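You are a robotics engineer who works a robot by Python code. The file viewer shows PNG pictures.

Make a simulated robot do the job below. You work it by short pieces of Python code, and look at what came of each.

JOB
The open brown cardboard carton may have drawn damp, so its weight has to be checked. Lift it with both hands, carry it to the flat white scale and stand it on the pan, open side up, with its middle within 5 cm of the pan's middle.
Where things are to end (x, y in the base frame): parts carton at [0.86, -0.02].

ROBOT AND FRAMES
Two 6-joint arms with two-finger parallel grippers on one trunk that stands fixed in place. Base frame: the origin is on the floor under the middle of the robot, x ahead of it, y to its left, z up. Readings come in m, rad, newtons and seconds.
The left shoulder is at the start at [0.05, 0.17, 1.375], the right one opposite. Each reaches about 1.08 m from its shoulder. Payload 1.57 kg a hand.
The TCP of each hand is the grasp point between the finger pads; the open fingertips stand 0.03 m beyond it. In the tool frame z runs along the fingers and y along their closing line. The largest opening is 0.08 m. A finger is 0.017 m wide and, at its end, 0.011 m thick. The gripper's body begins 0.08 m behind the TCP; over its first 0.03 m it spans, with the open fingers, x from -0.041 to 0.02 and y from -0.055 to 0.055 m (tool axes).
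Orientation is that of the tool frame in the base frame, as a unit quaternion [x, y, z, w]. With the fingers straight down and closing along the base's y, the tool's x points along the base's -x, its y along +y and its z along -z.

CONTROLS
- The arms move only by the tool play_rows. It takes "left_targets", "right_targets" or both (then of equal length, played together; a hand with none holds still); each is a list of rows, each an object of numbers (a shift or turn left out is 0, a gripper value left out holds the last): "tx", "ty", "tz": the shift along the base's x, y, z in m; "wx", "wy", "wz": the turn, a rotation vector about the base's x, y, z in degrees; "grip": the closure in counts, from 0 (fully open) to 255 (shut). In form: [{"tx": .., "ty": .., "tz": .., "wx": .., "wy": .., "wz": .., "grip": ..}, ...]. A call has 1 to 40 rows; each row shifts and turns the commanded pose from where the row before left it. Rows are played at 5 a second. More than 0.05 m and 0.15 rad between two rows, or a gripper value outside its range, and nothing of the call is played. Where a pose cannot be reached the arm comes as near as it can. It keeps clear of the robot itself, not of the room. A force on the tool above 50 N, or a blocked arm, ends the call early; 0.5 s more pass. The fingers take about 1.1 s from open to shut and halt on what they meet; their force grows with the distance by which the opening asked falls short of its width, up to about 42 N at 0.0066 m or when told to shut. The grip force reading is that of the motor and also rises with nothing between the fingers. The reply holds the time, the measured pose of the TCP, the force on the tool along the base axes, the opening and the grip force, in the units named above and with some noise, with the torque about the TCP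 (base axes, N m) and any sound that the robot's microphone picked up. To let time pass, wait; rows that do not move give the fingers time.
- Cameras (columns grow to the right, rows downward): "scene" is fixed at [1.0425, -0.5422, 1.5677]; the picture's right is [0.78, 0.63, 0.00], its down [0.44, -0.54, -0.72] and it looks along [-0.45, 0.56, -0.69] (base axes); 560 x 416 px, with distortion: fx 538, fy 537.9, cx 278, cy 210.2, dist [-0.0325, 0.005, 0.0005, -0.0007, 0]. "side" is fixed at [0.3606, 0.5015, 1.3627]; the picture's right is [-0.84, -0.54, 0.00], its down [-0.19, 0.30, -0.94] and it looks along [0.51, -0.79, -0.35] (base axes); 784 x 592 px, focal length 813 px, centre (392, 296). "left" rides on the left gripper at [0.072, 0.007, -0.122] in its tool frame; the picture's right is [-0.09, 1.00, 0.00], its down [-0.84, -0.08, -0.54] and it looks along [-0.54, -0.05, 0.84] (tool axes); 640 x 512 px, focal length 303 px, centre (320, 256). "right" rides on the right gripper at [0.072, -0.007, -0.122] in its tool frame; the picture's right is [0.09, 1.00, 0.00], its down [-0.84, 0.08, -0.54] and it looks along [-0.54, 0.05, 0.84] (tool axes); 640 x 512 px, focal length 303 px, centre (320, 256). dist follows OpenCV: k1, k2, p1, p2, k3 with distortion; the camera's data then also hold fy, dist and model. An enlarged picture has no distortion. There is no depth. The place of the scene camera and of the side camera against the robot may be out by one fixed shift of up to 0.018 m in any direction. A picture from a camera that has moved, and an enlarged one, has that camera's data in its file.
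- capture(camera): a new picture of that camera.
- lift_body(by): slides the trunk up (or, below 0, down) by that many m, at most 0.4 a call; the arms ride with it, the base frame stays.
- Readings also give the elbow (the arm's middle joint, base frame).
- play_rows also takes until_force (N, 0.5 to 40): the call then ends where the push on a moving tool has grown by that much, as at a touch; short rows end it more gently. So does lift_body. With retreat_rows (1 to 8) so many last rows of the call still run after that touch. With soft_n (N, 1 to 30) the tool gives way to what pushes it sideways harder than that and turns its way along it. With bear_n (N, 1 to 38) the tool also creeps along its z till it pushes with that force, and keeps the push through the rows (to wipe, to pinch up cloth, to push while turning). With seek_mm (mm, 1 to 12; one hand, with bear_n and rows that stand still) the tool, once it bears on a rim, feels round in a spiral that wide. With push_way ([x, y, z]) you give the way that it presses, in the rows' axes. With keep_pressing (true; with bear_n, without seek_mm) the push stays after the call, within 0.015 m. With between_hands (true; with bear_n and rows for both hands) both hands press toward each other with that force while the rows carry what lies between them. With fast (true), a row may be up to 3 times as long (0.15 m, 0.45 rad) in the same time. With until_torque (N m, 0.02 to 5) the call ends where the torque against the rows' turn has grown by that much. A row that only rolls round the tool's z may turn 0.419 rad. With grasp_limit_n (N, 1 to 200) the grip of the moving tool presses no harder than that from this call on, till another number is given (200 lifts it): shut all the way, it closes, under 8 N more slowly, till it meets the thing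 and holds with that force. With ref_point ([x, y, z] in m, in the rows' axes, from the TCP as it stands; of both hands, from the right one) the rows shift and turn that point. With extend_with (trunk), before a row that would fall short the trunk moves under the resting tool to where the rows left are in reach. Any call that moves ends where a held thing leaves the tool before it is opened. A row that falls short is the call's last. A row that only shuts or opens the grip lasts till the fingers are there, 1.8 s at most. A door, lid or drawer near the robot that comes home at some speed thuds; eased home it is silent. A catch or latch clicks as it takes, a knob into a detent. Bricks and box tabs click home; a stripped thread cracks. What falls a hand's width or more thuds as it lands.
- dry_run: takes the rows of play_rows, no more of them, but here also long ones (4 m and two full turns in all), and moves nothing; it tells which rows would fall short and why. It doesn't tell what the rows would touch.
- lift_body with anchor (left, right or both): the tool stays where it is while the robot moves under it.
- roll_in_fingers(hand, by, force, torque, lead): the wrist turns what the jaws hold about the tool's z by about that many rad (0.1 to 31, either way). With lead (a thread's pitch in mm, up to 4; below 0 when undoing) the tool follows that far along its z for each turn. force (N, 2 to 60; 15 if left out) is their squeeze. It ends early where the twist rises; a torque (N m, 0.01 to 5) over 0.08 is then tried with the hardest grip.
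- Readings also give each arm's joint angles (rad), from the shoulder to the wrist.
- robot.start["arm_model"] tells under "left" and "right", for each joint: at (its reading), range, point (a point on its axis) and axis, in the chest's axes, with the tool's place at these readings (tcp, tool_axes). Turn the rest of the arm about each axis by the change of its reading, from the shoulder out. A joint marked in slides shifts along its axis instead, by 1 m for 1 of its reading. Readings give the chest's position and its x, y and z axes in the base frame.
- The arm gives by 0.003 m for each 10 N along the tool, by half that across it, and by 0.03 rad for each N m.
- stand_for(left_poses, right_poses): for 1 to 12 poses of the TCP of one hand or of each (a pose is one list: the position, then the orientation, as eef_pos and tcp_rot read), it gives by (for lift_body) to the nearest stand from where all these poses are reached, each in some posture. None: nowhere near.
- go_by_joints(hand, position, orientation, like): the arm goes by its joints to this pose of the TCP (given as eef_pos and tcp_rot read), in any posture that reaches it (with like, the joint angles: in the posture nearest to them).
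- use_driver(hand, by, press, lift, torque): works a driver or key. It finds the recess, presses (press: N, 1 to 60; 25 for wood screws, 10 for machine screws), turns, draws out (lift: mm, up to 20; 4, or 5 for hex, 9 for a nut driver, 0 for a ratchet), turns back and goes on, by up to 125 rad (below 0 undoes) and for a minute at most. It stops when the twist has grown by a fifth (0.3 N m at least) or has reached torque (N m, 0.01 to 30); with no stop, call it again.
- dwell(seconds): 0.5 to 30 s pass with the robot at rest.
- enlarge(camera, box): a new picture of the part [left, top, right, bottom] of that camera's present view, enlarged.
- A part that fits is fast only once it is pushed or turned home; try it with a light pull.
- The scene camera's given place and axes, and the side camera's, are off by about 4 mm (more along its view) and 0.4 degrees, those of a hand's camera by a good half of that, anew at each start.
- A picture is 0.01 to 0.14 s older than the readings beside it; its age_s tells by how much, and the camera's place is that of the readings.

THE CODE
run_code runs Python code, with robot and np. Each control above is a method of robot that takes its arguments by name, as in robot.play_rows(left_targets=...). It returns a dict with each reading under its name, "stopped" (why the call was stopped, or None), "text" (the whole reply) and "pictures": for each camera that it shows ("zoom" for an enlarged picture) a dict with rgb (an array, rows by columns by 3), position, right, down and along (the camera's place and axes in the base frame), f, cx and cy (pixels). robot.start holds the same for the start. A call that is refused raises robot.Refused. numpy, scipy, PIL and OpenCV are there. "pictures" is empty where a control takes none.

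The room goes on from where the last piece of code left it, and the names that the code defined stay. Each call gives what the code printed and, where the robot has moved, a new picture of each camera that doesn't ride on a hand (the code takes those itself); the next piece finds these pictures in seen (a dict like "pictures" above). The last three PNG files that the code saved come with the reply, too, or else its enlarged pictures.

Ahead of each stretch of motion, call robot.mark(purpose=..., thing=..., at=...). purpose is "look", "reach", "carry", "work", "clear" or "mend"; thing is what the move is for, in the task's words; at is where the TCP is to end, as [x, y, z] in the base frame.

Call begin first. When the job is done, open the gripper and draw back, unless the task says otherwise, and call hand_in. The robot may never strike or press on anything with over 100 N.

Request:
begin()

```text
The code runs in /workdir/runs/start0.
clock: 0.0
left_eef_pos: [0.7936, 0.17, 1.1531]
left_tcp_rot: [0.001, 1.0, 0.0, -0.001]
left_ft_force: [0.6, -0.2, -0.1]
left_moment: [-0.01, 0.01, -0.01]
left_grip_width: 0.0802
left_finger_force: 0.0
left_joint angles: [0.0, 0.0, 0.171, 0.171, 0.0, -1.571, 0.0]
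left_elbow: [0.6946, 0.1699, 1.374]
right_eef_pos: [0.5586, -0.3007, 1.1536]
right_tcp_rot: [0.001, 1.0, 0.0, -0.001]
right_ft_force: [-0.1, -0.2, 0.4]
right_moment: [0.02, 0.01, -0.02]
right_grip_width: 0.0802
right_finger_force: 0.0
right_joint angles: [0.251, 0.0, 0.072, 0.052, 0.0, -1.571, -0.251]
right_elbow: [0.4599, -0.276, 1.3748]
trunk travel left (down, up): [-0.88, 0.09]
chest position: [0.0011, 0.0, 1.3743]
chest axes: [[1.0, 0.0, -0.0006], [0.0, 1.0, 0.0002], [0.0006, -0.0002, 1.0]]
at 0 s; pictures: scene, side
```

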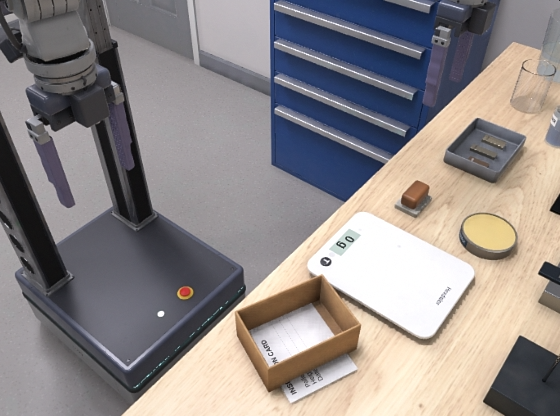

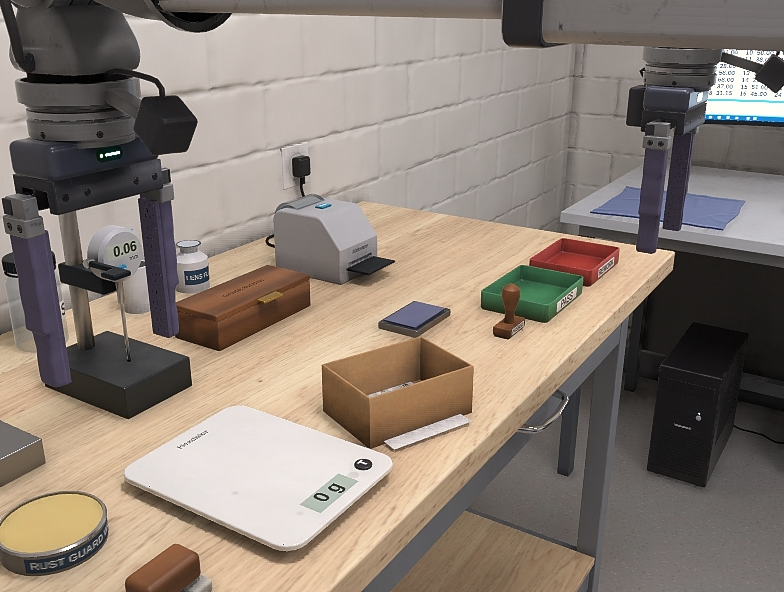

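```python
from PIL import Image
import json
s=robot.start
print(s.keys())
for k,p in s['pictures'].items():
    print(k,{a:b for a,b in p.items() if a!='rgb'})
print(s['arm_model'])
r=robot.enlarge(camera='scene',box=[220,260,380,410]); z1=r['pictures']['zoom']; Image.fromarray(z1['rgb']).save('a.png')
print({a:b for a,b in z1.items() if a!='rgb'}, z1['rgb'].shape)
r=robot.enlarge(camera='side',box=[305,320,495,465]); z2=r['pictures']['zoom']; Image.fromarray(z2['rgb']).save('b.png')
print({a:b for a,b in z2.items() if a!='rgb'}, z2['rgb'].shape)
```

```text
dict_keys(['stopped', 'text', 'clock', 'left_eef_pos', 'left_tcp_rot', 'left_ft_force', 'left_moment', 'left_grip_width', 'left_finger_force', 'left_joint angles', 'left_elbow', 'right_eef_pos', 'right_tcp_rot', 'right_ft_force', 'right_moment', 'right_grip_width', 'right_finger_force', 'right_joint angles', 'right_elbow', 'trunk travel left (down, up)', 'chest position', 'chest axes', 'pictures', 'arm_model'])
scene {'position': array([ 1.0425, -0.5422,  1.5677]), 'right': array([0.7779, 0.6283, 0.    ]), 'down': array([ 0.4351, -0.5387, -0.7215]), 'along': array([-0.4533,  0.5613, -0.6924]), 'f': 538.0, 'cx': 278.0, 'cy': 210.2, 'fy': 537.9, 'dist': array([-0.0325,  0.005 ,  0.0005, -0.0007,  0.    ]), 'model': 'radial', 'age_s': 0.11}
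right {'position': array([ 0.4868, -0.3079,  1.2738]), 'right': array([-0.0918,  0.9958,  0.0014]), 'down': array([0.8368, 0.0765, 0.5421]), 'along': array([ 0.5397,  0.0509, -0.8403]), 'f': 303.3, 'cx': 320.0, 'cy': 256.0, 'age_s': 0.11}
left {'position': array([0.7197, 0.1746, 1.2752]), 'right': array([0.0909, 0.9959, 0.001 ]), 'down': array([ 0.8367, -0.0769,  0.5422]), 'along': array([ 0.5401, -0.0484, -0.8402]), 'f': 303.3, 'cx': 320.0, 'cy': 256.0, 'age_s': 0.105}
side {'position': array([0.3606, 0.5015, 1.3627]), 'right': array([-0.8418, -0.5398,  0.    ]), 'down': array([-0.1908,  0.2975, -0.9355]), 'along': array([ 0.505 , -0.7874, -0.3534]), 'f': 813.3, 'cx': 392.0, 'cy': 296.0, 'age_s': 0.126}
{'left': {'at': [-0.00017, 0.0, 0.17122, 0.17122, -0.00052, -1.57045, 0.0007], 'range': [[-1.8675, 1.8675], [0.0, 0.0], [0.0, 0.24435], [0.0, 0.24435], [-2.86234, 2.86234], [-2.00713, 2.00713], [-3.00197, 3.00197]], 'point': [[0.0492, 0.1702, -0.1093], [0.0491, 0.1702, 0.0007], [0.5004, 0.1702, 0.001], [0.6916, 0.1702, 0.0011], [0.6916, 0.1702, 0.0011], [0.7916, 0.1702, 0.0012], [0.7917, 0.1702, -0.0638]], 'axis': [[-0.0006, 0.0002, 1.0], [0.0, 0.0, 0.0], [1.0, -0.0001, 0.0006], [1.0, -0.0001, 0.0006], [-1.0, 0.0001, -0.0006], [-0.0001, -1.0, -0.0003], [-0.0009, -0.0003, 1.0]], 'slides': [False, False, True, True, False, False, False], 'tcp': [0.7918, 0.1702, -0.2188], 'tool_axes': [[-1.0, -0.0005, -0.0009], [-0.0005, 1.0, 0.0003], [0.0009, 0.0003, -1.0]]}, 'right': {'at': [0.2515, 0.0, 0.07243, 0.05201, 0.0, -1.5708, -0.2515], 'range': [[-1.8675, 1.8675], [0.0, 0.0], [0.0, 0.24435], [0.0, 0.24435], [-2.86234, 2.86234], [-2.00713, 2.00713], [-3.00197, 3.00197]], 'point': [[0.0492, -0.1698, -0.1093], [0.0491, -0.1698, 0.0007], [0.3905, -0.2574, 0.001], [0.4602, -0.2754, 0.001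], [0.4602, -0.2754, 0.001], [0.557, -0.3002, 0.0011], [0.5571, -0.3003, -0.0639]], 'axis': [[0.0006, -0.0002, -1.0], [0.0, 0.0, 0.0], [0.9686, -0.2488, 0.0007], [0.9686, -0.2488, 0.0007], [0.9686, -0.2488, 0.0007], [-0.2488, -0.9685, 0.0001], [0.0006, -0.0003, -1.0]], 'slides': [False, False, True, True, False, False, False], 'tcp': [0.5572, -0.3003, -0.2189], 'tool_axes': [[-1.0, 0.0001, -0.0006], [0.0001, 1.0, -0.0003], [0.0006, -0.0003, -1.0]]}}
{'position': array([ 1.0425, -0.5422,  1.5677]), 'right': array([0.7779, 0.6283, 0.    ]), 'down': array([ 0.4351, -0.5387, -0.7215]), 'along': array([-0.4533,  0.5613, -0.6924]), 'f': 1473.3, 'cx': 219.1, 'cy': -136.5, 'age_s': 0.11} (414, 560, 3)
{'position': array([0.3606, 0.5015, 1.3627]), 'right': array([-0.8418, -0.5398,  0.    ]), 'down': array([-0.1908,  0.2975, -0.9355]), 'along': array([ 0.505 , -0.7874, -0.3534]), 'f': 3320.3, 'cx': 359.3, 'cy': -98.0, 'age_s': 0.126} (592, 784, 3)
at 0 s; pictures: a.png, b.png
```

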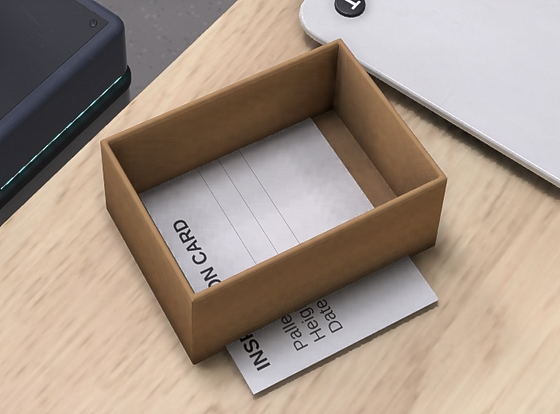

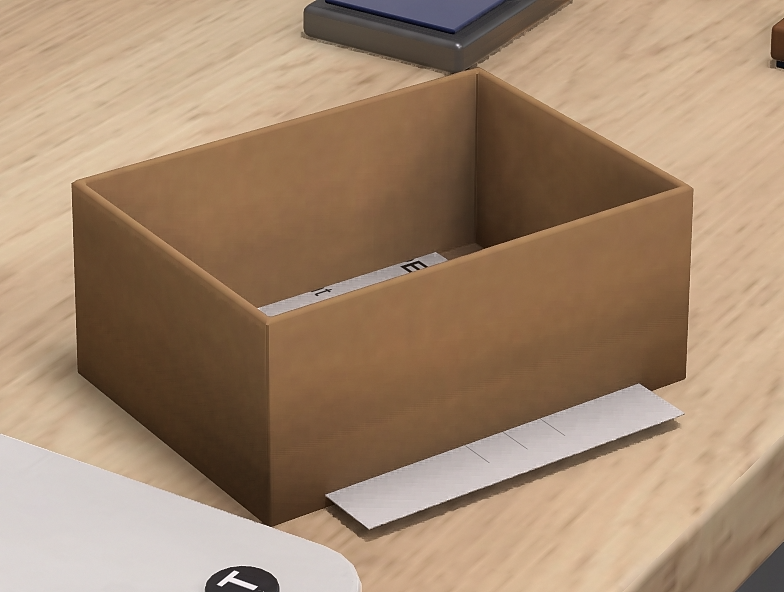

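```python
import cv2
def ray(p,u,v):
    x=(u-p['cx'])/p['f']; y=(v-p['cy'])/p.get('fy',p['f'])
    if 'dist' in p:
        K=np.array([[p['f'],0,p['cx']],[0,p['fy'],p['cy']],[0,0,1]])
        x,y=cv2.undistortPoints(np.array([[[u,v]]],float),K,np.array(p['dist']))[0,0]
    d=p['along']+x*p['right']+y*p['down']; return np.array(p['position']),d/np.linalg.norm(d)
def tri(*obs):
    A=np.zeros((3,3));b=np.zeros(3);R=[ray(*o) for o in obs]
    for o,d in R:
        M=np.eye(3)-np.outer(d,d);A+=M;b+=M@o
    X=np.linalg.solve(A,b)
    return X,[round(float(np.linalg.norm(np.cross(X-o,d))),4) for o,d in R]
def onz(p,u,v,z):
    o,d=ray(p,u,v);return o+d*(z-o[2])/d[2]
def proj(p,X):
    d=np.array(X)-p['position'];z=d@p['along']
    return np.array([p['cx']+p['f']*(d@p['right'])/z,p['cy']+p['f']*(d@p['down'])/z])
np.set_printoptions(precision=4,suppress=True)
pts={'A':((101,141),(694,187)),'B':((339,39),(268,322)),'C':((447,178),(72,182)),'D':((192,301),(478,67)),'Ab':((107,208),(686,378)),'Cb':((436,245),(78,372))}
P={}
for k,(a,b) in pts.items():
    P[k],e=tri((z1,*a),(z2,*b));print(k,P[k],e)
for a,b in ['AB','BC','CD','DA']: print(a,b,np.linalg.norm(P[a]-P[b]),np.degrees(np.arctan2(*(P[b]-P[a])[[1,0]])))
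r=robot.enlarge(camera='scene',box=[295,200,485,345]); z3=r['pictures']['zoom']; Image.fromarray(z3['rgb']).save('a.png')
r=robot.enlarge(camera='side',box=[115,370,405,580]); z4=r['pictures']['zoom']; Image.fromarray(z4['rgb']).save('b.png')
L0=robot.capture(camera='left')['pictures']['left'];R0=robot.capture(camera='right')['pictures']['right']
Image.fromarray(np.hstack([L0['rgb'],R0['rgb']])).save('c.png')
```

```text
A [ 0.7287 -0.2447  0.9667] [0.0009, 0.0009]
B [ 0.7827 -0.1173  0.9661] [0.0019, 0.0019]
C [ 0.8735 -0.1549  0.9666] [0.0019, 0.0019]
D [ 0.8198 -0.2831  0.9671] [0.0017, 0.0017]
Ab [ 0.7286 -0.2445  0.9074] [0.0011, 0.0011]
Cb [ 0.874  -0.1549  0.9073] [0.0016, 0.0016]
A B 0.1383274543514141 67.01299118541954
B C 0.09827453810951248 -22.49823008986545
C D 0.13898557762483177 -112.72423951662006
D A 0.0989083497140885 157.1181377493254
at 0 s; pictures: a.png, b.png, c.png
```

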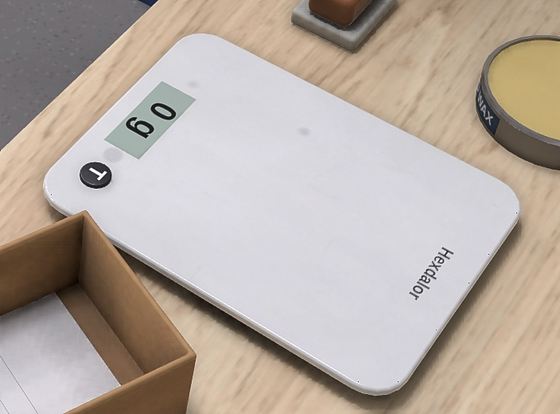

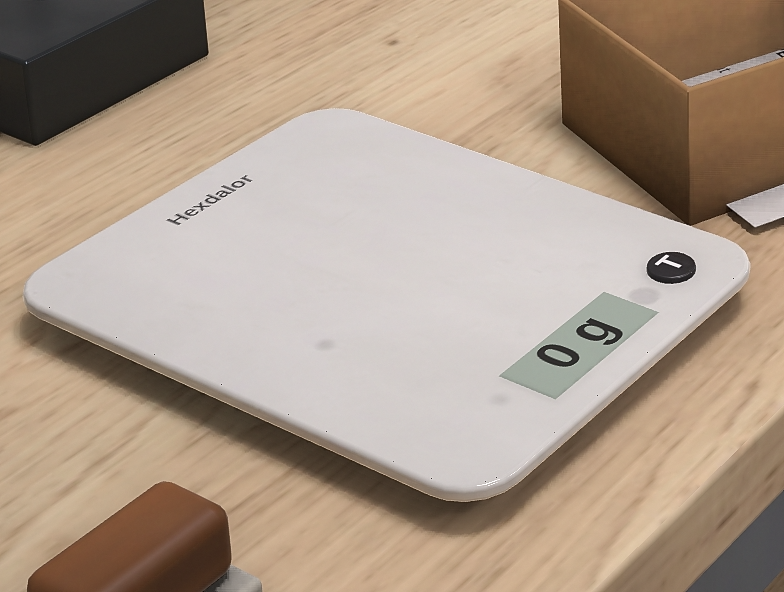

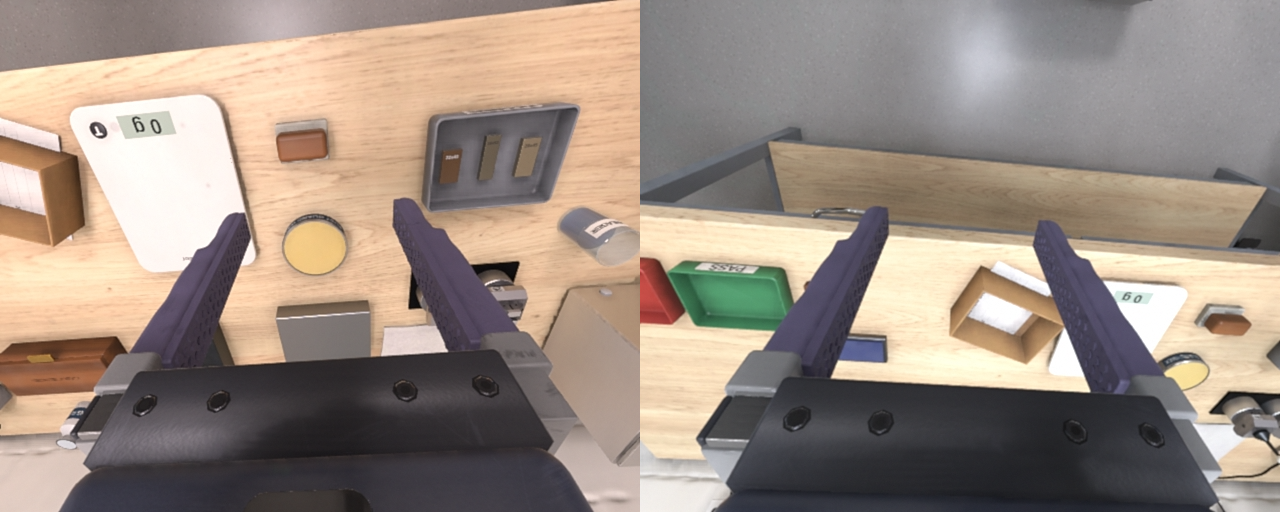

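```python
r=robot.enlarge(camera='left',box=[0,80,240,272]); z5=r['pictures']['zoom']; Image.fromarray(z5['rgb']).resize((1280,1024),Image.BICUBIC).save('a.png');print(z5['rgb'].shape)
r=robot.enlarge(camera='right',box=[295,215,535,407]); z6=r['pictures']['zoom']; Image.fromarray(z6['rgb']).resize((1280,1024),Image.BICUBIC).save('b.png');print(z6['rgb'].shape)
```

```text
(512, 640, 3)
(512, 640, 3)
at 0 s; pictures: a.png, b.png
```

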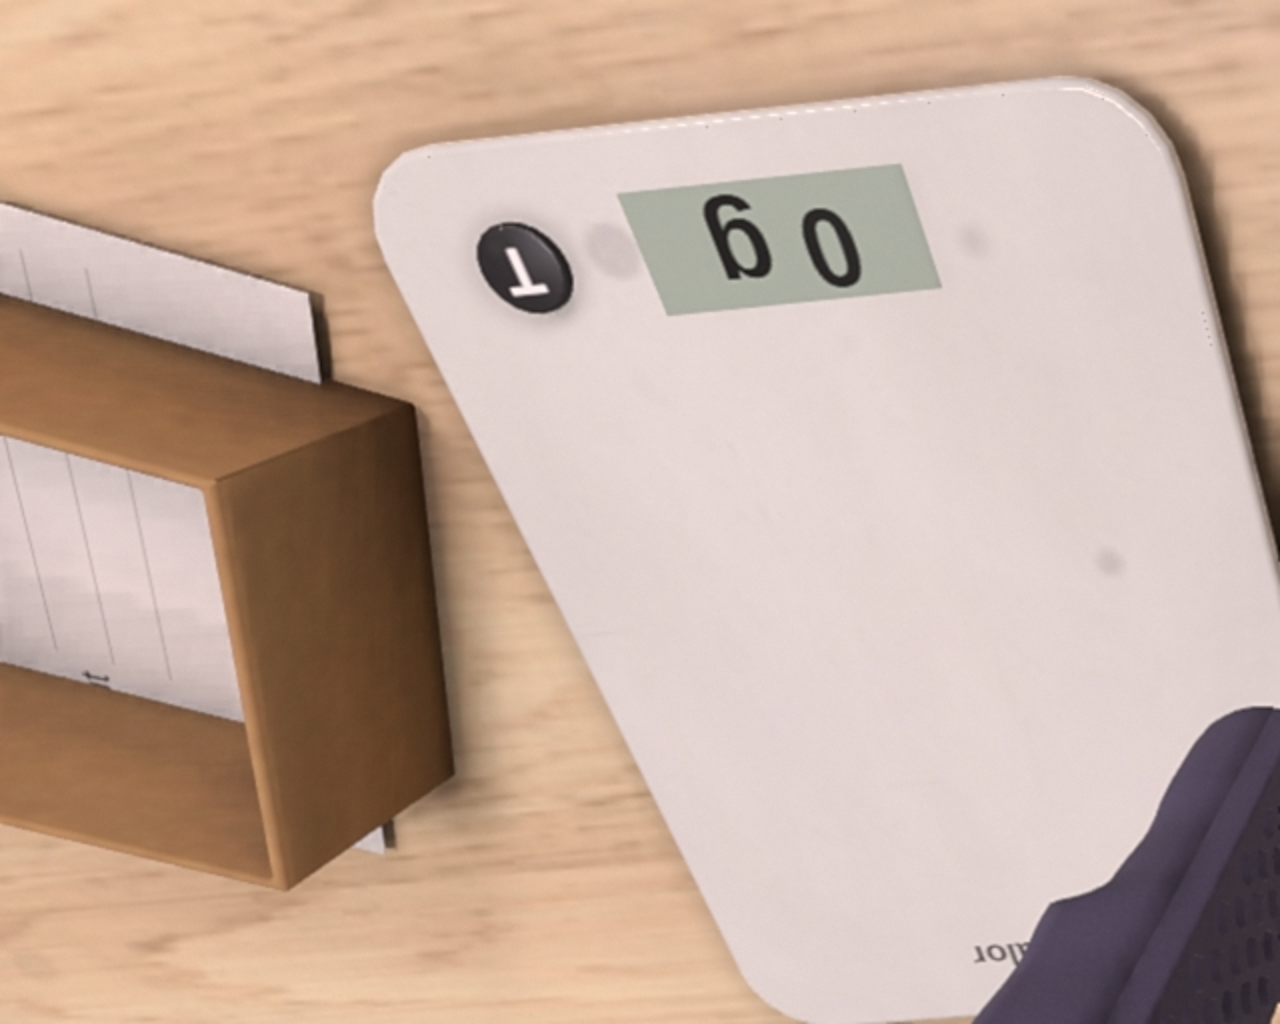

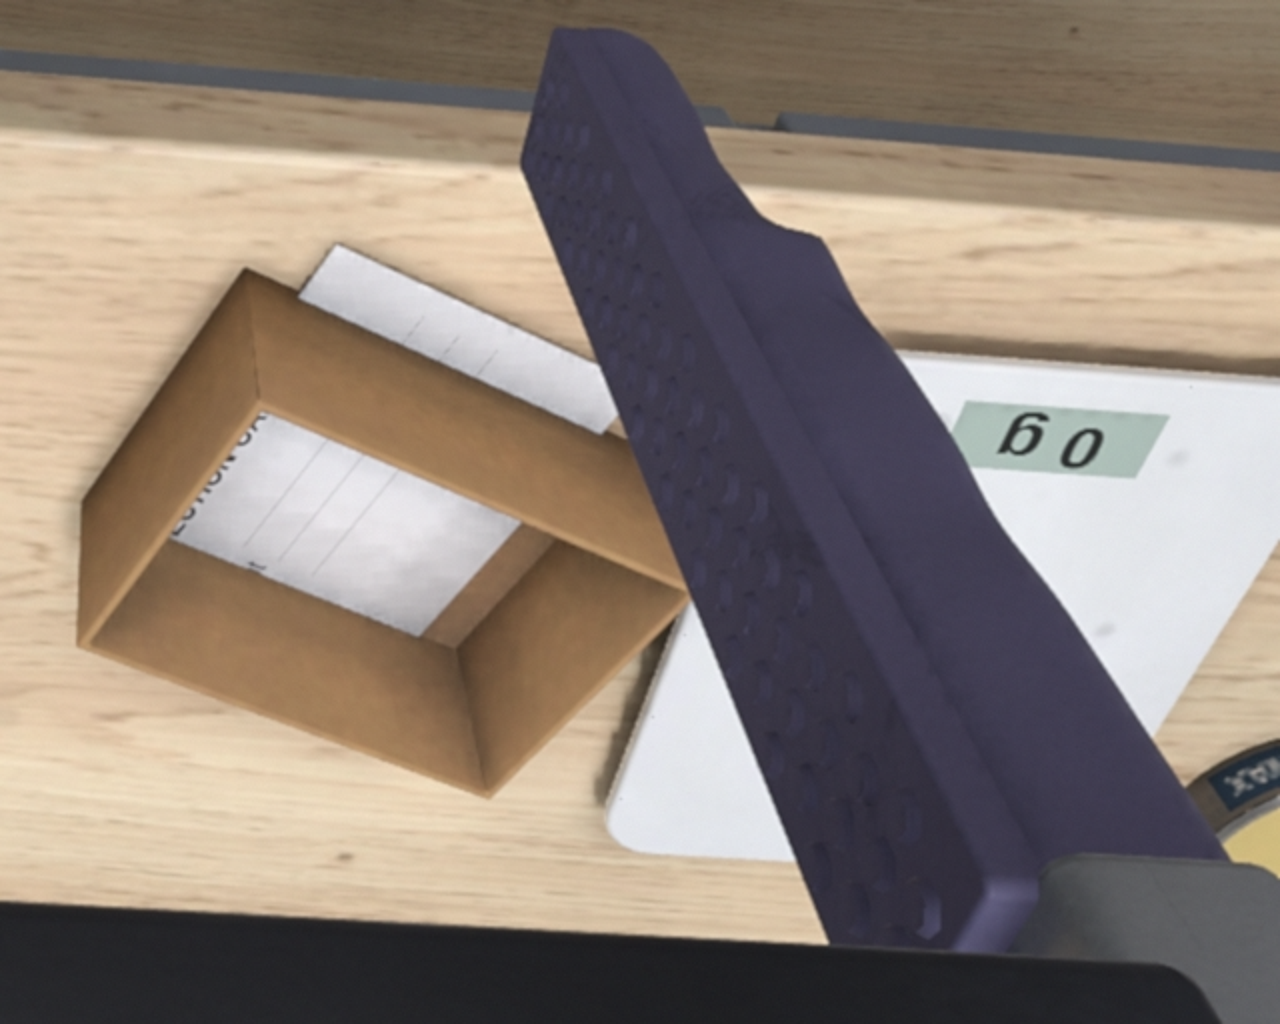

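```python
from scipy.optimize import least_squares
from scipy.spatial.transform import Rotation as Rot
h=lambda u,v:(u/2,v/2)
obs={
'A':[('scene',z1,(101,141)),('side',z2,(694,187)),('right',z6,h(259,400))],
'B':[('scene',z1,(339,39)),('side',z2,(268,322)),('left',z5,h(216,481))],
'C':[('scene',z1,(447,178)),('side',z2,(72,182)),('left',z5,h(288,891)),('right',z6,h(490,799))],
'D':[('scene',z1,(192,301)),('side',z2,(478,67)),('right',z6,h(77,647))],
'Ab':[('scene',z1,(107,208)),('side',z2,(686,378)),('right',z6,h(246,267))],
'Bb':[('side',z2,(271,526)),('left',z5,h(414,404))],
'Cb':[('scene',z1,(436,245)),('side',z2,(78,372)),('left',z5,h(455,774))],
'Db':[('scene',z1,(195,364)),('right',z6,h(82,502))],
'd1':[('scene',z3,(163,81)),('side',z4,(556,398)),('left',z5,h(902,164)),('right',z6,h(1170,415))],
'd2':[('scene',z3,(196,99)),('side',z4,(499,376)),('left',z5,h(942,288)),('right',z6,h(1136,478))],
'd3':[('scene',z3,(138,159)),('side',z4,(603,292)),('left',z5,h(668,316))],
'd4':[('scene',z3,(104,140)),('side',z4,(659,311)),('left',z5,h(617,194)),('right',z6,h(966,401))],
'spot':[('scene',z3,(305,131)),('side',z4,(325,345)),('left',z5,h(1110,562)),('right',z6,h(1105,630))],
}
names=list(obs);cams=['scene','side','left','right']
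X0=np.array([tri(*[(p,*uv) for c,p,uv in obs[n]])[0] for n in names])
def adj(p,c,x):
    i=cams.index(c);t=x[3+6*i:6+6*i];R=Rot.from_rotvec(x[6+6*i:9+6*i])
    q=dict(p);q['position']=p['position']+t+(x[:3] if i<2 else 0)
    for k in('right','down','along'):q[k]=R.apply(np.array(p[k]))
    return q
def res(x):
    r=list(x[:3]/0.01)
    for i in range(4):
        s_=1 if i<2 else .55
        r+=list(x[3+6*i:6+6*i]/(0.003*s_))+list(x[6+6*i:9+6*i]/(0.005*s_))
    X=x[27:].reshape(-1,3)
    for n,Xi in zip(names,X):
        for c,p,uv in obs[n]: r+=list((proj(adj(p,c,x),Xi)-uv)/1.2)
    r+=list((X[:4,2]-X[:4,2].mean())/0.0005)+list((X[4:8,2]-X[4:8,2].mean())/0.0005)+list((X[8:,2]-X[8:,2].mean())/0.0005)+list((X[:4,:2]-X[4:8,:2]).ravel()/0.0005)
    return np.array(r)
sol=least_squares(res,np.r_[np.zeros(27),X0.ravel()]);xc=sol.x
print(sol.cost,xc[:3],xc[3:27].reshape(4,6))
cov=np.linalg.inv(sol.jac.T@sol.jac);sd=np.sqrt(np.diag(cov))[27:].reshape(-1,3)
P=dict(zip(names,xc[27:].reshape(-1,3)))
for n,s_ in zip(names,sd):print(n,P[n],s_)
for a,b in ['AB','BC','CD','DA']: print(a,b,np.linalg.norm(P[a]-P[b]),np.degrees(np.arctan2(*(P[b]-P[a])[[1,0]])))
zs=P['spot'][2]
q=adj(z3,'scene',xc)
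for uv in [(50,168),(175,43),(220,38),(508,188),(518,220),(400,380),(358,385),(120,245),(95,175)]: print(uv,onz(q,*uv,zs))
q=adj(z1,'scene',xc)
print('inner',[onz(q,*uv,P['A'][2]) for uv in [(109,143),(337,45),(439,177),(194,293)]])
print('card',tri((adj(z2,'side',xc),369,528),(adj(z5,'left',xc),*h(309,293))),tri((adj(z2,'side',xc),684,413),(adj(z6,'right',xc),*h(337,244))),tri((q,438,301),(adj(z5,'left',xc),*h(385,854))))
```

```text
8.601248855257085 [ 0.0103 -0.012  -0.0077] [[ 0.0009  0.0018  0.0008  0.0012  0.0021 -0.0002]
 [ 0.     -0.0029 -0.0015  0.0014 -0.0005 -0.0011]
 [ 0.0007  0.001   0.0014 -0.0001 -0.0006 -0.0002]
 [-0.001  -0.0006 -0.0012 -0.0005  0.0022 -0.0004]]
A [ 0.7367 -0.2538  0.9592] [0.0015 0.0015 0.0018]
B [ 0.7909 -0.1265  0.9591] [0.0015 0.0015 0.0018]
C [ 0.8819 -0.1649  0.9593] [0.0017 0.0015 0.0018]
D [ 0.828  -0.2925  0.9593] [0.0017 0.0016 0.0018]
Ab [ 0.7367 -0.2537  0.9003] [0.0015 0.0015 0.0019]
Bb [ 0.7909 -0.1265  0.9003] [0.0016 0.0015 0.0019]
Cb [ 0.882  -0.1649  0.9004] [0.0017 0.0015 0.0019]
Db [ 0.8281 -0.2923  0.9005] [0.0017 0.0016 0.002 ]
d1 [0.7514 0.0104 0.9184] [0.0015 0.0014 0.0019]
d2 [0.7749 0.0106 0.9184] [0.0015 0.0014 0.0019]
d3 [ 0.7751 -0.0489  0.9183] [0.0015 0.0015 0.0019]
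d4 [ 0.7515 -0.0492  0.9184] [0.0015 0.0014 0.0019]
spot [0.8364 0.0282 0.9181] [0.0016 0.0015 0.0019]
A B 0.13834164648635813 66.92346285121486
B C 0.09872252303459583 -22.893432786390974
C D 0.1384421074193786 -112.8934871480608
D A 0.099164393525323 157.04810511862505
(50, 168) [ 0.7401 -0.0852  0.9181]
(175, 43) [0.7395 0.0425 0.9181]
(220, 38) [0.7584 0.0633 0.9181]
(508, 188) [0.9448 0.0611 0.9181]
(518, 220) [0.9586 0.0433 0.9181]
(400, 380) [ 0.956  -0.0881  0.9181]
(358, 385) [ 0.9413 -0.1036  0.9181]
(120, 245) [ 0.8012 -0.1054  0.9181]
(95, 175) [ 0.7626 -0.0737  0.9181]
inner [array([ 0.7409, -0.2521,  0.9592]), array([ 0.7923, -0.131 ,  0.9592]), array([ 0.8784, -0.1667,  0.9592]), array([ 0.8259, -0.289 ,  0.9592])]
card (array([ 0.7656, -0.1338,  0.9042]), [0.0, 0.0]) (array([ 0.7251, -0.2301,  0.9036]), [0.0003, 0.0003]) (array([ 0.9014, -0.1926,  0.9039]), [0.0003, 0.0003])
at 0 s; pictures: none, as the robot has not moved
```

```python
c0=np.mean([P[k] for k in 'ABCD'],axis=0);yaw=-22.95
u=np.array([np.cos(np.radians(90+yaw)),np.sin(np.radians(90+yaw)),0]);v=np.array([u[1],-u[0],0])
half=0.0678
gL=c0+half*u;gR=c0-half*u;gL[2]=gR[2]=0.951
Rg=Rot.from_euler('z',yaw,degrees=True)*Rot.from_quat([0,1,0,0])
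print(c0,gL,gR,Rg.as_quat())
def row(d,w=(0,0,0),g=None):
    r=dict(zip(['tx','ty','tz','wx','wy','wz'],map(float,list(d)+list(w))))
    if g is not None:r['grip']=int(round(g))
    return r
pL=np.array(s['left_eef_pos']);pR=np.array(s['right_eef_pos'])
dL=gL-pL;dR=gR-pR
print(robot.dry_run(left_targets=[row(dL*[1,1,0],(0,0,yaw),140),row([.05,.19,0])],right_targets=[row(dR*[1,1,0],(0,0,yaw),140),row([.05,.19,0])])['text'])
print(robot.dry_run(left_targets=[row(dL*[1,1,.6],(0,0,yaw),140),row(dL*[0,0,.4])],right_targets=[row(dR*[1,1,.6],(0,0,yaw),140),row(dR*[0,0,.4])])['text'])
q=list(Rg.as_quat());T=np.array([0.86,-0.02,0])-c0*[1,1,0]
print(robot.stand_for(left_poses=[list(gL)+q],right_poses=[list(gR)+q])['text'])
print(robot.stand_for(left_poses=[list(gL+T+[0,0,.018])+q],right_poses=[list(gR+T+[0,0,.018])+q])['text'])
```

```text
[ 0.8094 -0.2094  0.9592] [ 0.8358 -0.147   0.951 ] [ 0.7829 -0.2719  0.951 ] [0.1989 0.98   0.     0.    ]
every row is in reach
left hand would fall short: row 1, 2 (row 1: the arm can't take that pose from this posture; short by 0.339 m and 0.401 rad; no clear posture reaches the last pose from here; with extend_with the robot looks for a place from which the rows are in reach)
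right hand would fall short: row 1, 2 (row 1: the arm can't take that pose from this posture; short by 0.254 m and 0.401 rad; no clear posture reaches the last pose from here; with extend_with the robot looks for a place from which the rows are in reach)
by: None
by: None
at 0 s; pictures: scene, side
```

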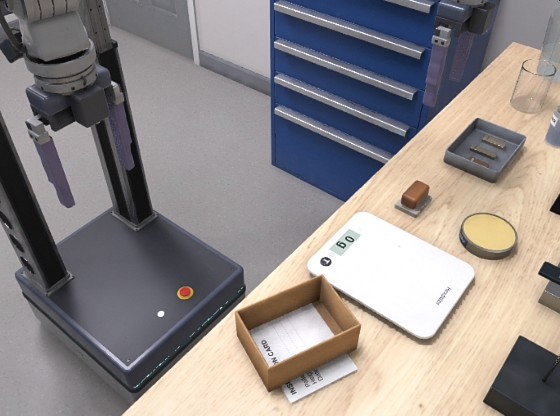

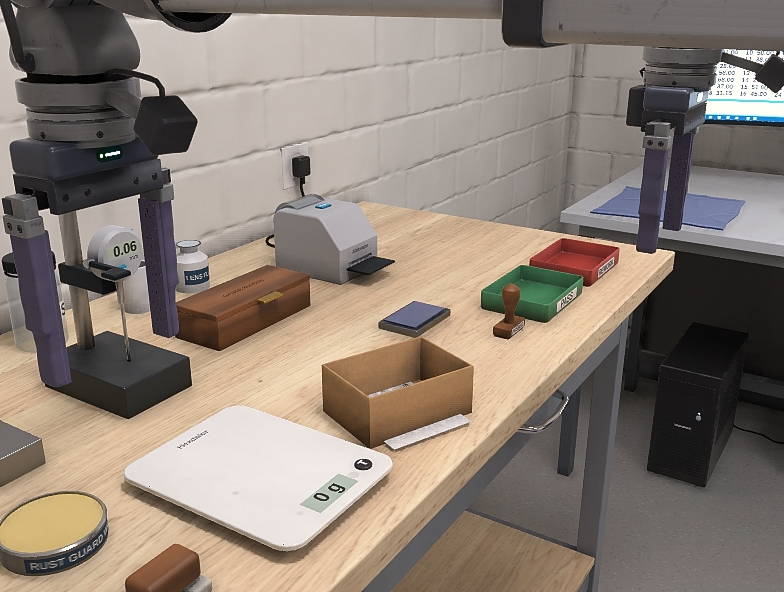

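```python
print('L',robot.stand_for(left_poses=[list(gL)+q])['text'])
print('R',robot.stand_for(right_poses=[list(gR)+q])['text'])
for e in [0.005,0.01,0.02,0.04]:
    print(e,robot.stand_for(left_poses=[list(gL+e*u)+q],right_poses=[list(gR-e*u)+q])['text'])
for e in [-0.005,-0.01,-0.02,-0.04,-0.06]:
    print(e,robot.dry_run(left_targets=[row(dL*[1,1,0]+e*u,(0,0,yaw),140)],right_targets=[row(dR*[1,1,0]-e*u,(0,0,yaw),140)])['text'])
for dz in [-0.005,-0.01,-0.02,-0.04,-0.06]:
    print(dz,robot.dry_run(left_targets=[row([0,0,dz])],right_targets=[row([0,0,dz])])['text'])
print(robot.dry_run(left_targets=[row([0,0,-.01])]*20,right_targets=[row([0,0,-.01])]*20)['text'])
n=14
print(robot.dry_run(left_targets=[row(dL*[1,1,0]/n,(0,0,yaw/n),140)]*n,right_targets=[row(dR*[1,1,0]/n,(0,0,yaw/n),140)]*n)['text'])
```

```text
L by: None
R by: None
0.005 by: None
0.01 by: None
0.02 by: None
0.04 by: None
-0.005 every row is in reach
-0.01 every row is in reach
-0.02 every row is in reach
-0.04 left hand would fall short: row 1 (row 1: the arm would meet the other arm; short by 0.012 m and 0.017 rad; another posture of the arm reaches the last pose; with extend_with the robot looks for a place from which the rows are in reach)
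right hand would fall short: row 1 (row 1: the arm would meet the other arm; short by 0.01 m and 0.017 rad; another posture of the arm reaches the last pose; with extend_with the robot looks for a place from which the rows are in reach)
-0.06 left hand would fall short: row 1 (row 1: the arm would meet the other arm; short by 0.046 m and 0.052 rad; another posture of the arm reaches the last pose; with extend_with the robot looks for a place from which the rows are in reach)
right hand would fall short: row 1 (row 1: the arm would meet the other arm; short by 0.023 m and 0.035 rad; another posture of the arm reaches the last pose; with extend_with the robot looks for a place from which the rows are in reach)
-0.005 left hand would fall short: row 1 (row 1: the arm can't take that pose from this posture; short by 0.005 m and 0.0 rad; no clear posture reaches the last pose from here; with extend_with the robot looks for a place from which the rows are in reach)
right hand would fall short: row 1 (row 1: the arm can't take that pose from this posture; short by 0.005 m and 0.0 rad; no clear posture reaches the last pose from here; with extend_with the robot looks for a place from which the rows are in reach)
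-0.01 left hand would fall short: row 1 (row 1: the arm can't take that pose from this posture; short by 0.01 m and 0.0 rad; no clear posture reaches the last pose from here; with extend_with the robot looks for a place from which the rows are in reach)
right hand would fall short: row 1 (row 1: the arm can't take that pose from this posture; short by 0.01 m and 0.0 rad; no clear posture reaches the last pose from here; with extend_with the robot looks for a place from which the rows are in reach)
-0.02 left hand would fall short: row 1 (row 1: the arm can't take that pose from this posture; short by 0.02 m and 0.0 rad; no clear posture reaches the last pose from here; with extend_with the robot looks for a place from which the rows are in reach)
right hand would fall short: row 1 (row 1: the arm can't take that pose from this posture; short by 0.02 m and 0.0 rad; no clear posture reaches the last pose from here; with extend_with the robot looks for a place from which the rows are in reach)
-0.04 left hand would fall short: row 1 (row 1: the arm can't take that pose from this posture; short by 0.04 m and 0.0 rad; no clear posture reaches the last pose from here; with extend_with the robot looks for a place from which the rows are in reach)
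right hand would fall short: row 1 (row 1: the arm can't take that pose from this posture; short by 0.04 m and 0.0 rad; no clear posture reaches the last pose from here; with extend_with the robot looks for a place from which the rows are in reach)
-0.06 left hand would fall short: row 1 (row 1: the arm can't take that pose from this posture; short by 0.06 m and 0.0 rad; no clear posture reaches the last pose from here; with extend_with the robot looks for a place from which the rows are in reach)
right hand would fall short: row 1 (row 1: the arm can't take that pose from this posture; short by 0.06 m and 0.0 rad; no clear posture reaches the last pose from here; with extend_with the robot looks for a place from which the rows are in reach)
left hand would fall short: row 1, 2, 3, 4, 5, 6, 7, 8, 9, 10, 11, 12, 13, 14, 15, 16, 17, 18, 19, 20 (row 1: the arm can't take that pose from this posture; short by 0.01 m and 0.0 rad; the last pose is in reach with the trunk moved by -0.2 m; with extend_with the robot looks for a place from which the rows are in reach)
right hand would fall short: row 1, 2, 3, 4, 5, 6, 7, 8, 9, 10, 11, 12, 13, 14, 15, 16, 17, 18, 19, 20 (row 1: the arm can't take that pose from this posture; short by 0.01 m and 0.0 rad; the last pose is in reach with the trunk moved by -0.2 m; with extend_with the robot looks for a place from which the rows are in reach)
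every row is in reach
at 0 s; pictures: scene, side
```

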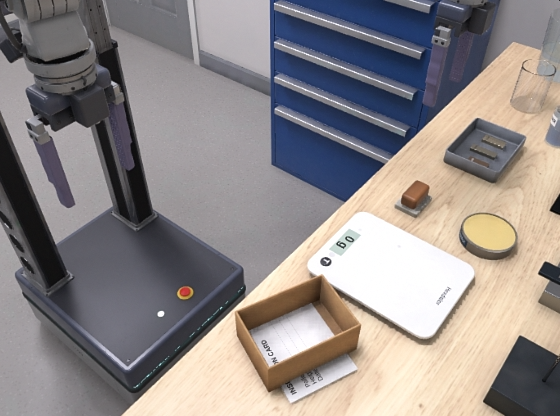

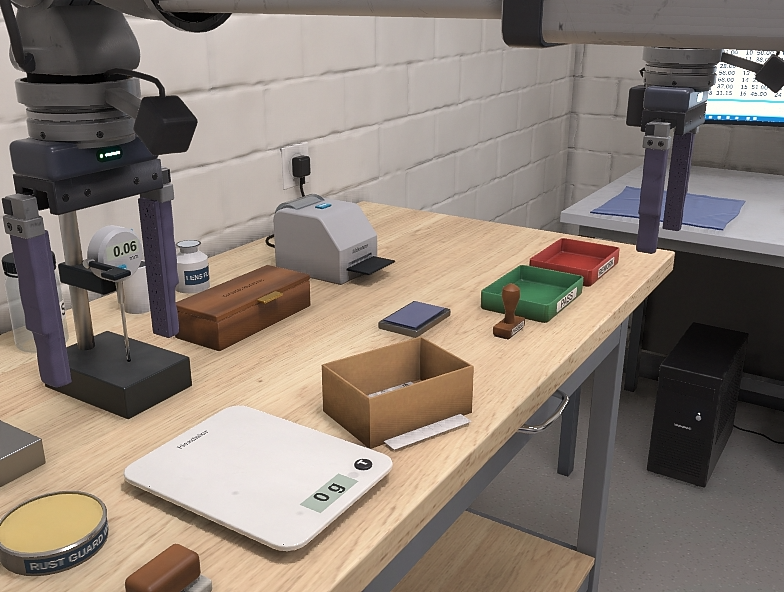

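```python
def ease(n):
    t=np.linspace(0,1,n+1);return np.diff(3*t**2-2*t**3)
def show(r):
    print(r['text'])
robot.mark(purpose='reach',thing='open brown cardboard carton',at=[float(a) for a in gR])
w=ease(12);cw=np.cumsum(w)
Lr=[row(dL*[1,1,0]*a,(0,0,yaw*a),135*b) for a,b in zip(w,cw)]
Rr=[row(dR*[1,1,0]*a,(0,0,yaw*a),135*b) for a,b in zip(w,cw)]
r=robot.play_rows(left_targets=Lr,right_targets=Rr);show(r)
def hands(name='c.png',pts=None,box=(170,60,470,300)):
    out=[];ims=[]
    for c in('left','right'):
        p=robot.enlarge(camera=c,box=list(box))['pictures']['zoom'] if box else robot.capture(camera=c)['pictures'][c]
        im=p['rgb'].copy()
        for X in (pts or []):
            a=proj(adj(p,c,xc),X);cv2.circle(im,(int(round(a[0])),int(round(a[1]))),3,(255,0,0),1)
        out.append(p);ims.append(im)
    Image.fromarray(np.hstack(ims)).save(name);return out
H1=hands(pts=[P[k] for k in 'ABCD'],box=(120,20,520,340))
```

```text
clock: 2.9
left_eef_pos: [0.837, -0.1482, 1.1537]
left_tcp_rot: [0.197, 0.98, -0.002, -0.002]
left_ft_force: [-0.7, -0.4, 0.0]
left_moment: [0.01, -0.01, -0.01]
left_grip_width: 0.0374
left_finger_force: 0.1
left_joint angles: [-0.382, 0.0, 0.223, 0.223, 0.003, -1.571, -0.016]
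left_elbow: [0.7437, -0.1117, 1.3731]
right_eef_pos: [0.7831, -0.2719, 1.1537]
right_tcp_rot: [0.2, 0.98, -0.001, -0.001]
right_ft_force: [0.5, 0.6, 0.4]
right_moment: [0.01, 0.02, -0.01]
right_grip_width: 0.0373
right_finger_force: 0.1
right_joint angles: [0.136, 0.0, 0.18, 0.161, -0.003, -1.573, 0.265]
right_elbow: [0.6833, -0.2569, 1.3737]
left joints allow a turn about the tool's z of: [2.967, -2.967]
right joints allow a turn about the tool's z of: [2.618, -3.142]
trunk travel left (down, up): [-0.88, 0.09]
chest position: [0.0004, -0.0007, 1.3735]
chest axes: [[1.0, 0.0, -0.0011], [0.0, 1.0, 0.0006], [0.0011, -0.0006, 1.0]]
at 3 s; pictures: scene, side, c.png
```

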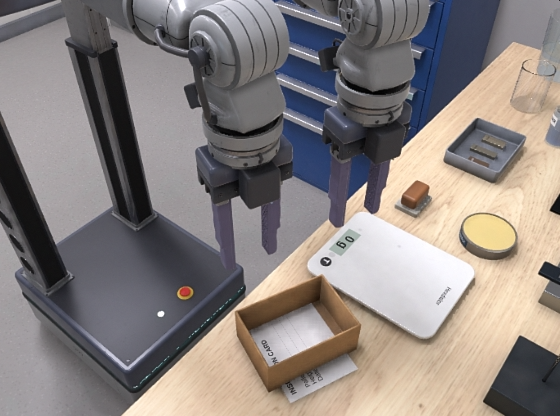

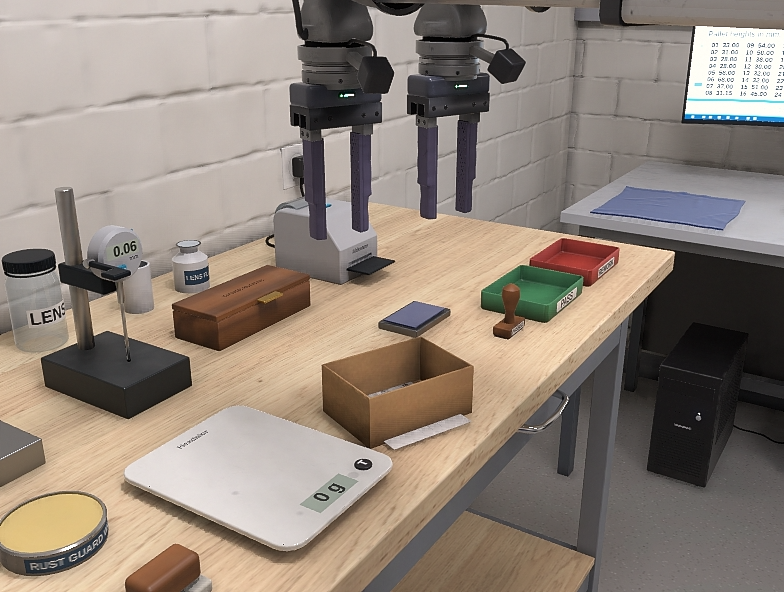

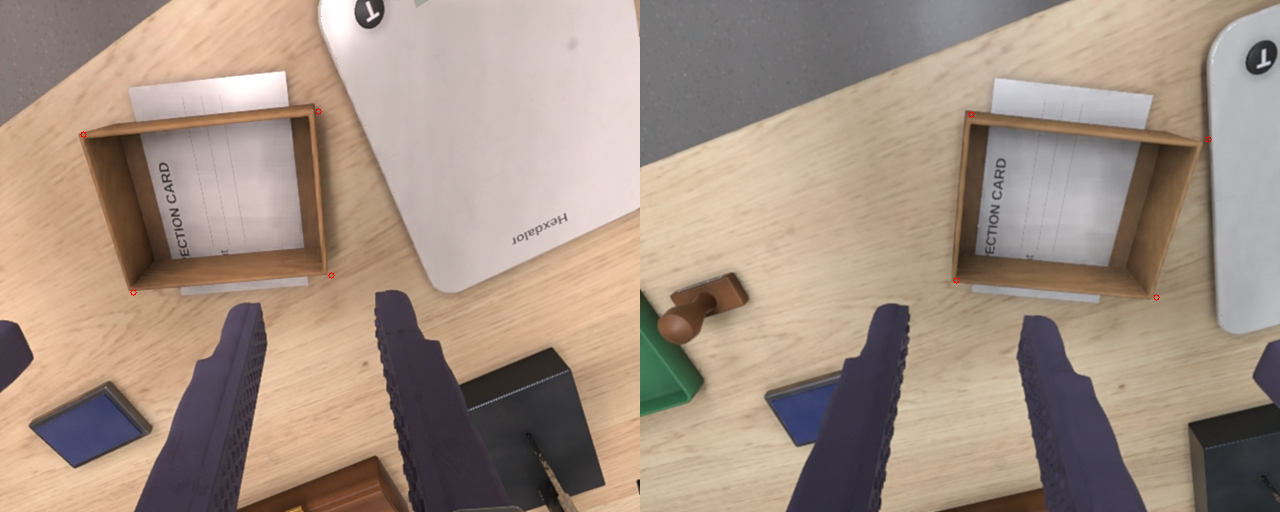

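```python
z7=robot.enlarge(camera='left',box=[155,60,345,212])['pictures']['zoom'];Image.fromarray(z7['rgb']).resize((1280,1024),Image.BICUBIC).save('a.png')
z8=robot.enlarge(camera='right',box=[300,65,490,217])['pictures']['zoom'];Image.fromarray(z8['rgb']).resize((1280,1024),Image.BICUBIC).save('b.png')
print(z7['position'],z8['position'],H1[0]['position'],H1[1]['position'])
```

```text
[ 0.7717 -0.1146  1.2747] [ 0.7148 -0.2503  1.2733] [ 0.7717 -0.1146  1.2747] [ 0.7148 -0.2503  1.2733]
at 3 s; pictures: a.png, b.png
```

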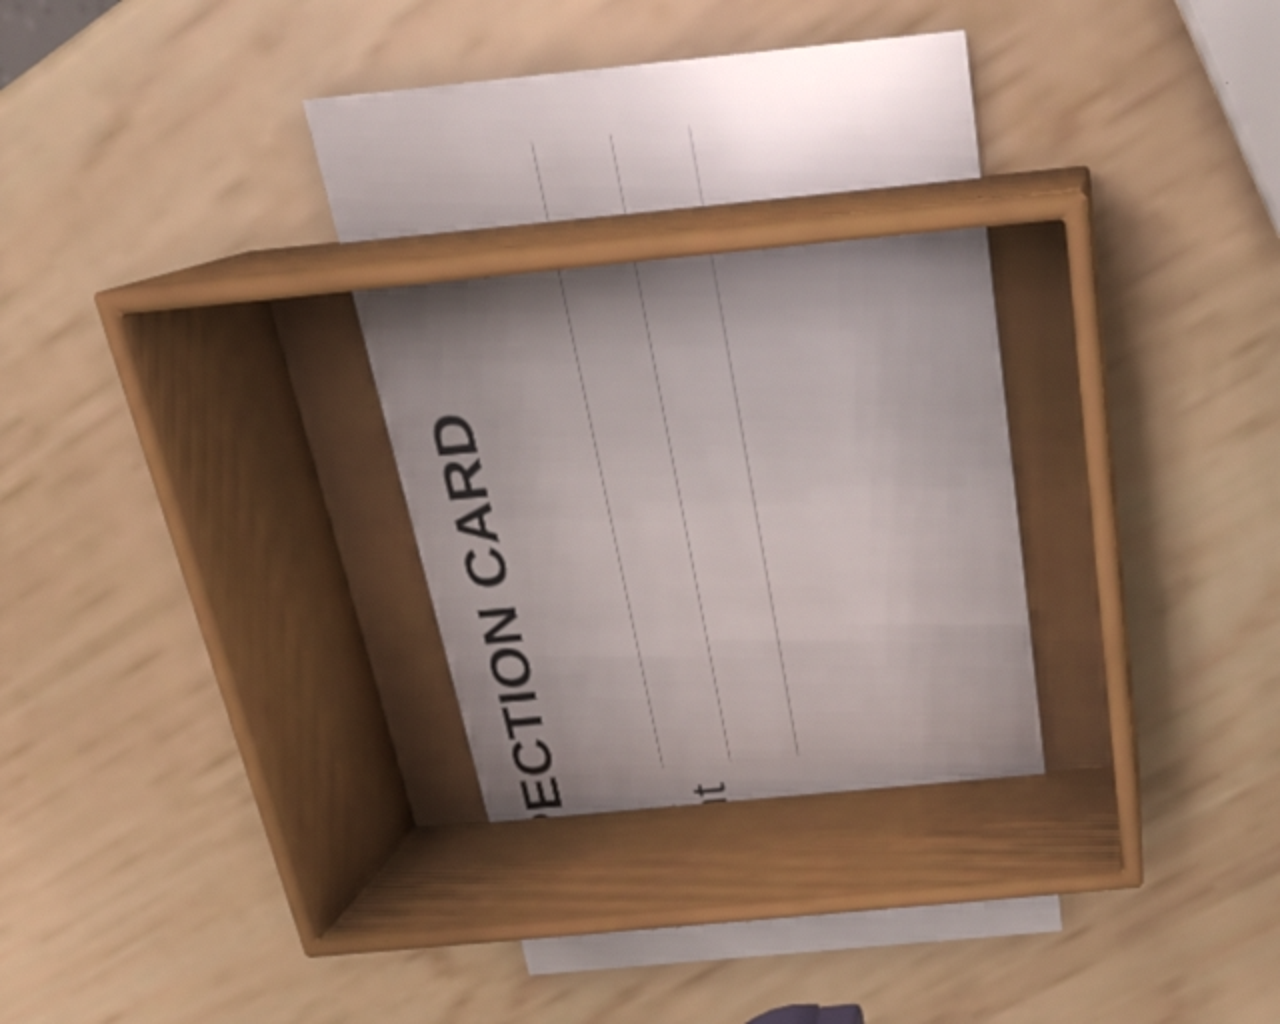

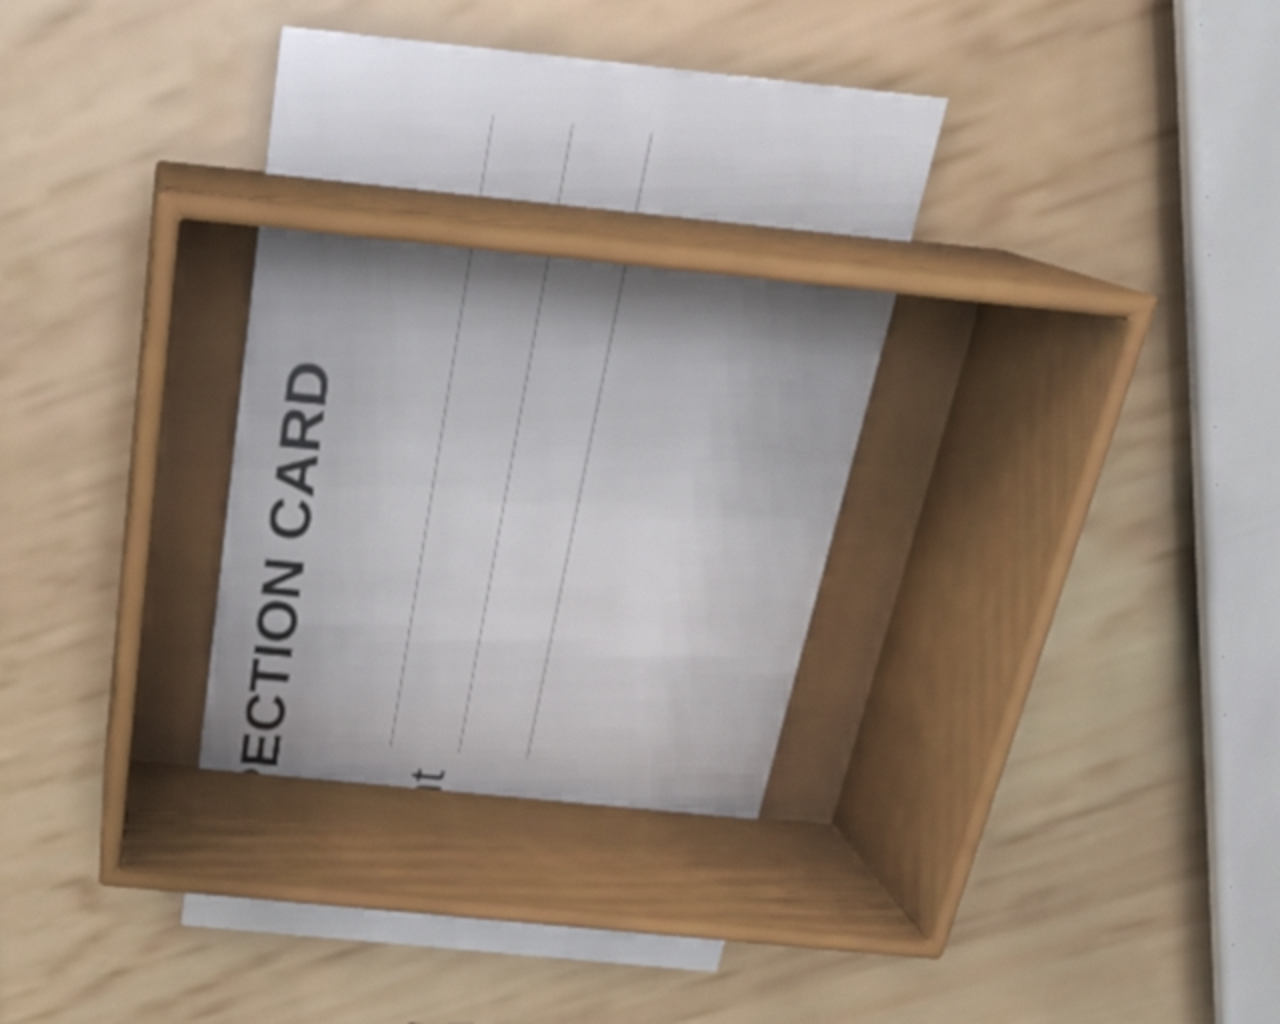

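```python
for k,a,b in [('A',(94,294),(155,191)),('B',(1089,194),(1159,297)),('C',(1143,886),(941,960)),('D',(305,958),(99,884))]:
    obs[k]+=[('left',z7,h(*a)),('right',z8,h(*b))]
    print(k,tri((z7,*h(*a)),(z8,*h(*b))))
obs['Ab']+=[('right',z8,h(158,160))];obs['Bb']+=[('left',z7,h(1089,166))]
sol=least_squares(res,xc);xc=sol.x
print(sol.cost,xc[:3],xc[3:27].reshape(4,6))
P=dict(zip(names,xc[27:].reshape(-1,3)))
for n in names:print(n,P[n])
for a,b in ['AB','BC','CD','DA']: print(a,b,np.linalg.norm(P[a]-P[b]),np.degrees(np.arctan2(*(P[b]-P[a])[[1,0]])))
c1=np.mean([P[k] for k in 'ABCD'],axis=0);print(c1)
for k in('left','right'):
    d=np.array(r[k+'_eef_pos'])-c1;print(k,d@u,d@v)
```

```text
A (array([ 0.7367, -0.2557,  0.963 ]), [0.0021, 0.0021])
B (array([ 0.7904, -0.1293,  0.9655]), [0.0022, 0.0022])
C (array([ 0.8794, -0.1678,  0.9661]), [0.0026, 0.0026])
D (array([ 0.8261, -0.2932,  0.9659]), [0.0023, 0.0023])
35.63178928678857 [ 0.0109 -0.0128 -0.0052] [[ 0.0004 -0.0022  0.0017 -0.0022  0.0034 -0.0063]
 [ 0.0006  0.001  -0.0021  0.0017 -0.0006 -0.0068]
 [ 0.0018  0.0003  0.0014 -0.0017 -0.0026 -0.0051]
 [-0.0021  0.     -0.0013 -0.0024  0.0032 -0.0095]]
A [ 0.7359 -0.2572  0.9585]
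B [ 0.7915 -0.1295  0.9583]
C [ 0.8827 -0.169   0.9584]
D [ 0.8273 -0.2967  0.9587]
Ab [ 0.736  -0.257   0.8992]
Bb [ 0.7915 -0.1297  0.899 ]
Cb [ 0.8829 -0.1689  0.8992]
Db [ 0.8274 -0.2963  0.8993]
d1 [0.7526 0.0082 0.9171]
d2 [0.7763 0.0082 0.9171]
d3 [ 0.7761 -0.0515  0.9171]
d4 [ 0.7523 -0.0516  0.9172]
spot [0.8383 0.0254 0.9168]
A B 0.13936010725140507 66.47261698971124
B C 0.09937674774876734 -23.428233713116803
C D 0.13920325142387202 -113.46336762772712
D A 0.09953276379007224 156.6620511944936
[ 0.8094 -0.2131  0.9585]
left 0.07051580465276 0.00015183251006774294
right -0.06440988361246826 -0.0012476838901346468
at 3 s; pictures: none, as the robot has not moved
```

```python
r=robot.lift_body(by=-0.202);show(r)
H2=hands(pts=[P[k] for k in 'ABCD'],box=None)
zs_=robot.enlarge(camera='side',box=[290,300,510,466])['pictures']['zoom'];Image.fromarray(zs_['rgb']).save('b.png')
```

```text
clock: 5.5
left_eef_pos: [0.8369, -0.1482, 0.9509]
left_tcp_rot: [0.197, 0.98, -0.002, -0.001]
left_ft_force: [-0.1, 0.1, -0.2]
left_moment: [0.01, 0.03, -0.02]
left_grip_width: 0.0374
left_finger_force: 0.0
left_joint angles: [-0.382, 0.0, 0.223, 0.223, 0.003, -1.571, -0.016]
left_elbow: [0.7403, -0.1089, 1.1717]
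right_eef_pos: [0.7826, -0.2713, 0.9501]
right_tcp_rot: [0.2, 0.98, -0.001, -0.001]
right_ft_force: [-0.7, -0.8, 0.7]
right_moment: [-0.02, -0.02, 0.05]
right_grip_width: 0.0373
right_finger_force: 0.1
right_joint angles: [0.138, 0.0, 0.18, 0.161, -0.003, -1.573, 0.264]
right_elbow: [0.6828, -0.2542, 1.1718]
trunk travel left (down, up): [-0.678, 0.292]
chest position: [0.0029, -0.0002, 1.1725]
chest axes: [[1.0, 0.0, -0.0012], [0.0, 1.0, 0.0006], [0.0012, -0.0006, 1.0]]
at 5 s; pictures: scene, side, c.png, b.png
```

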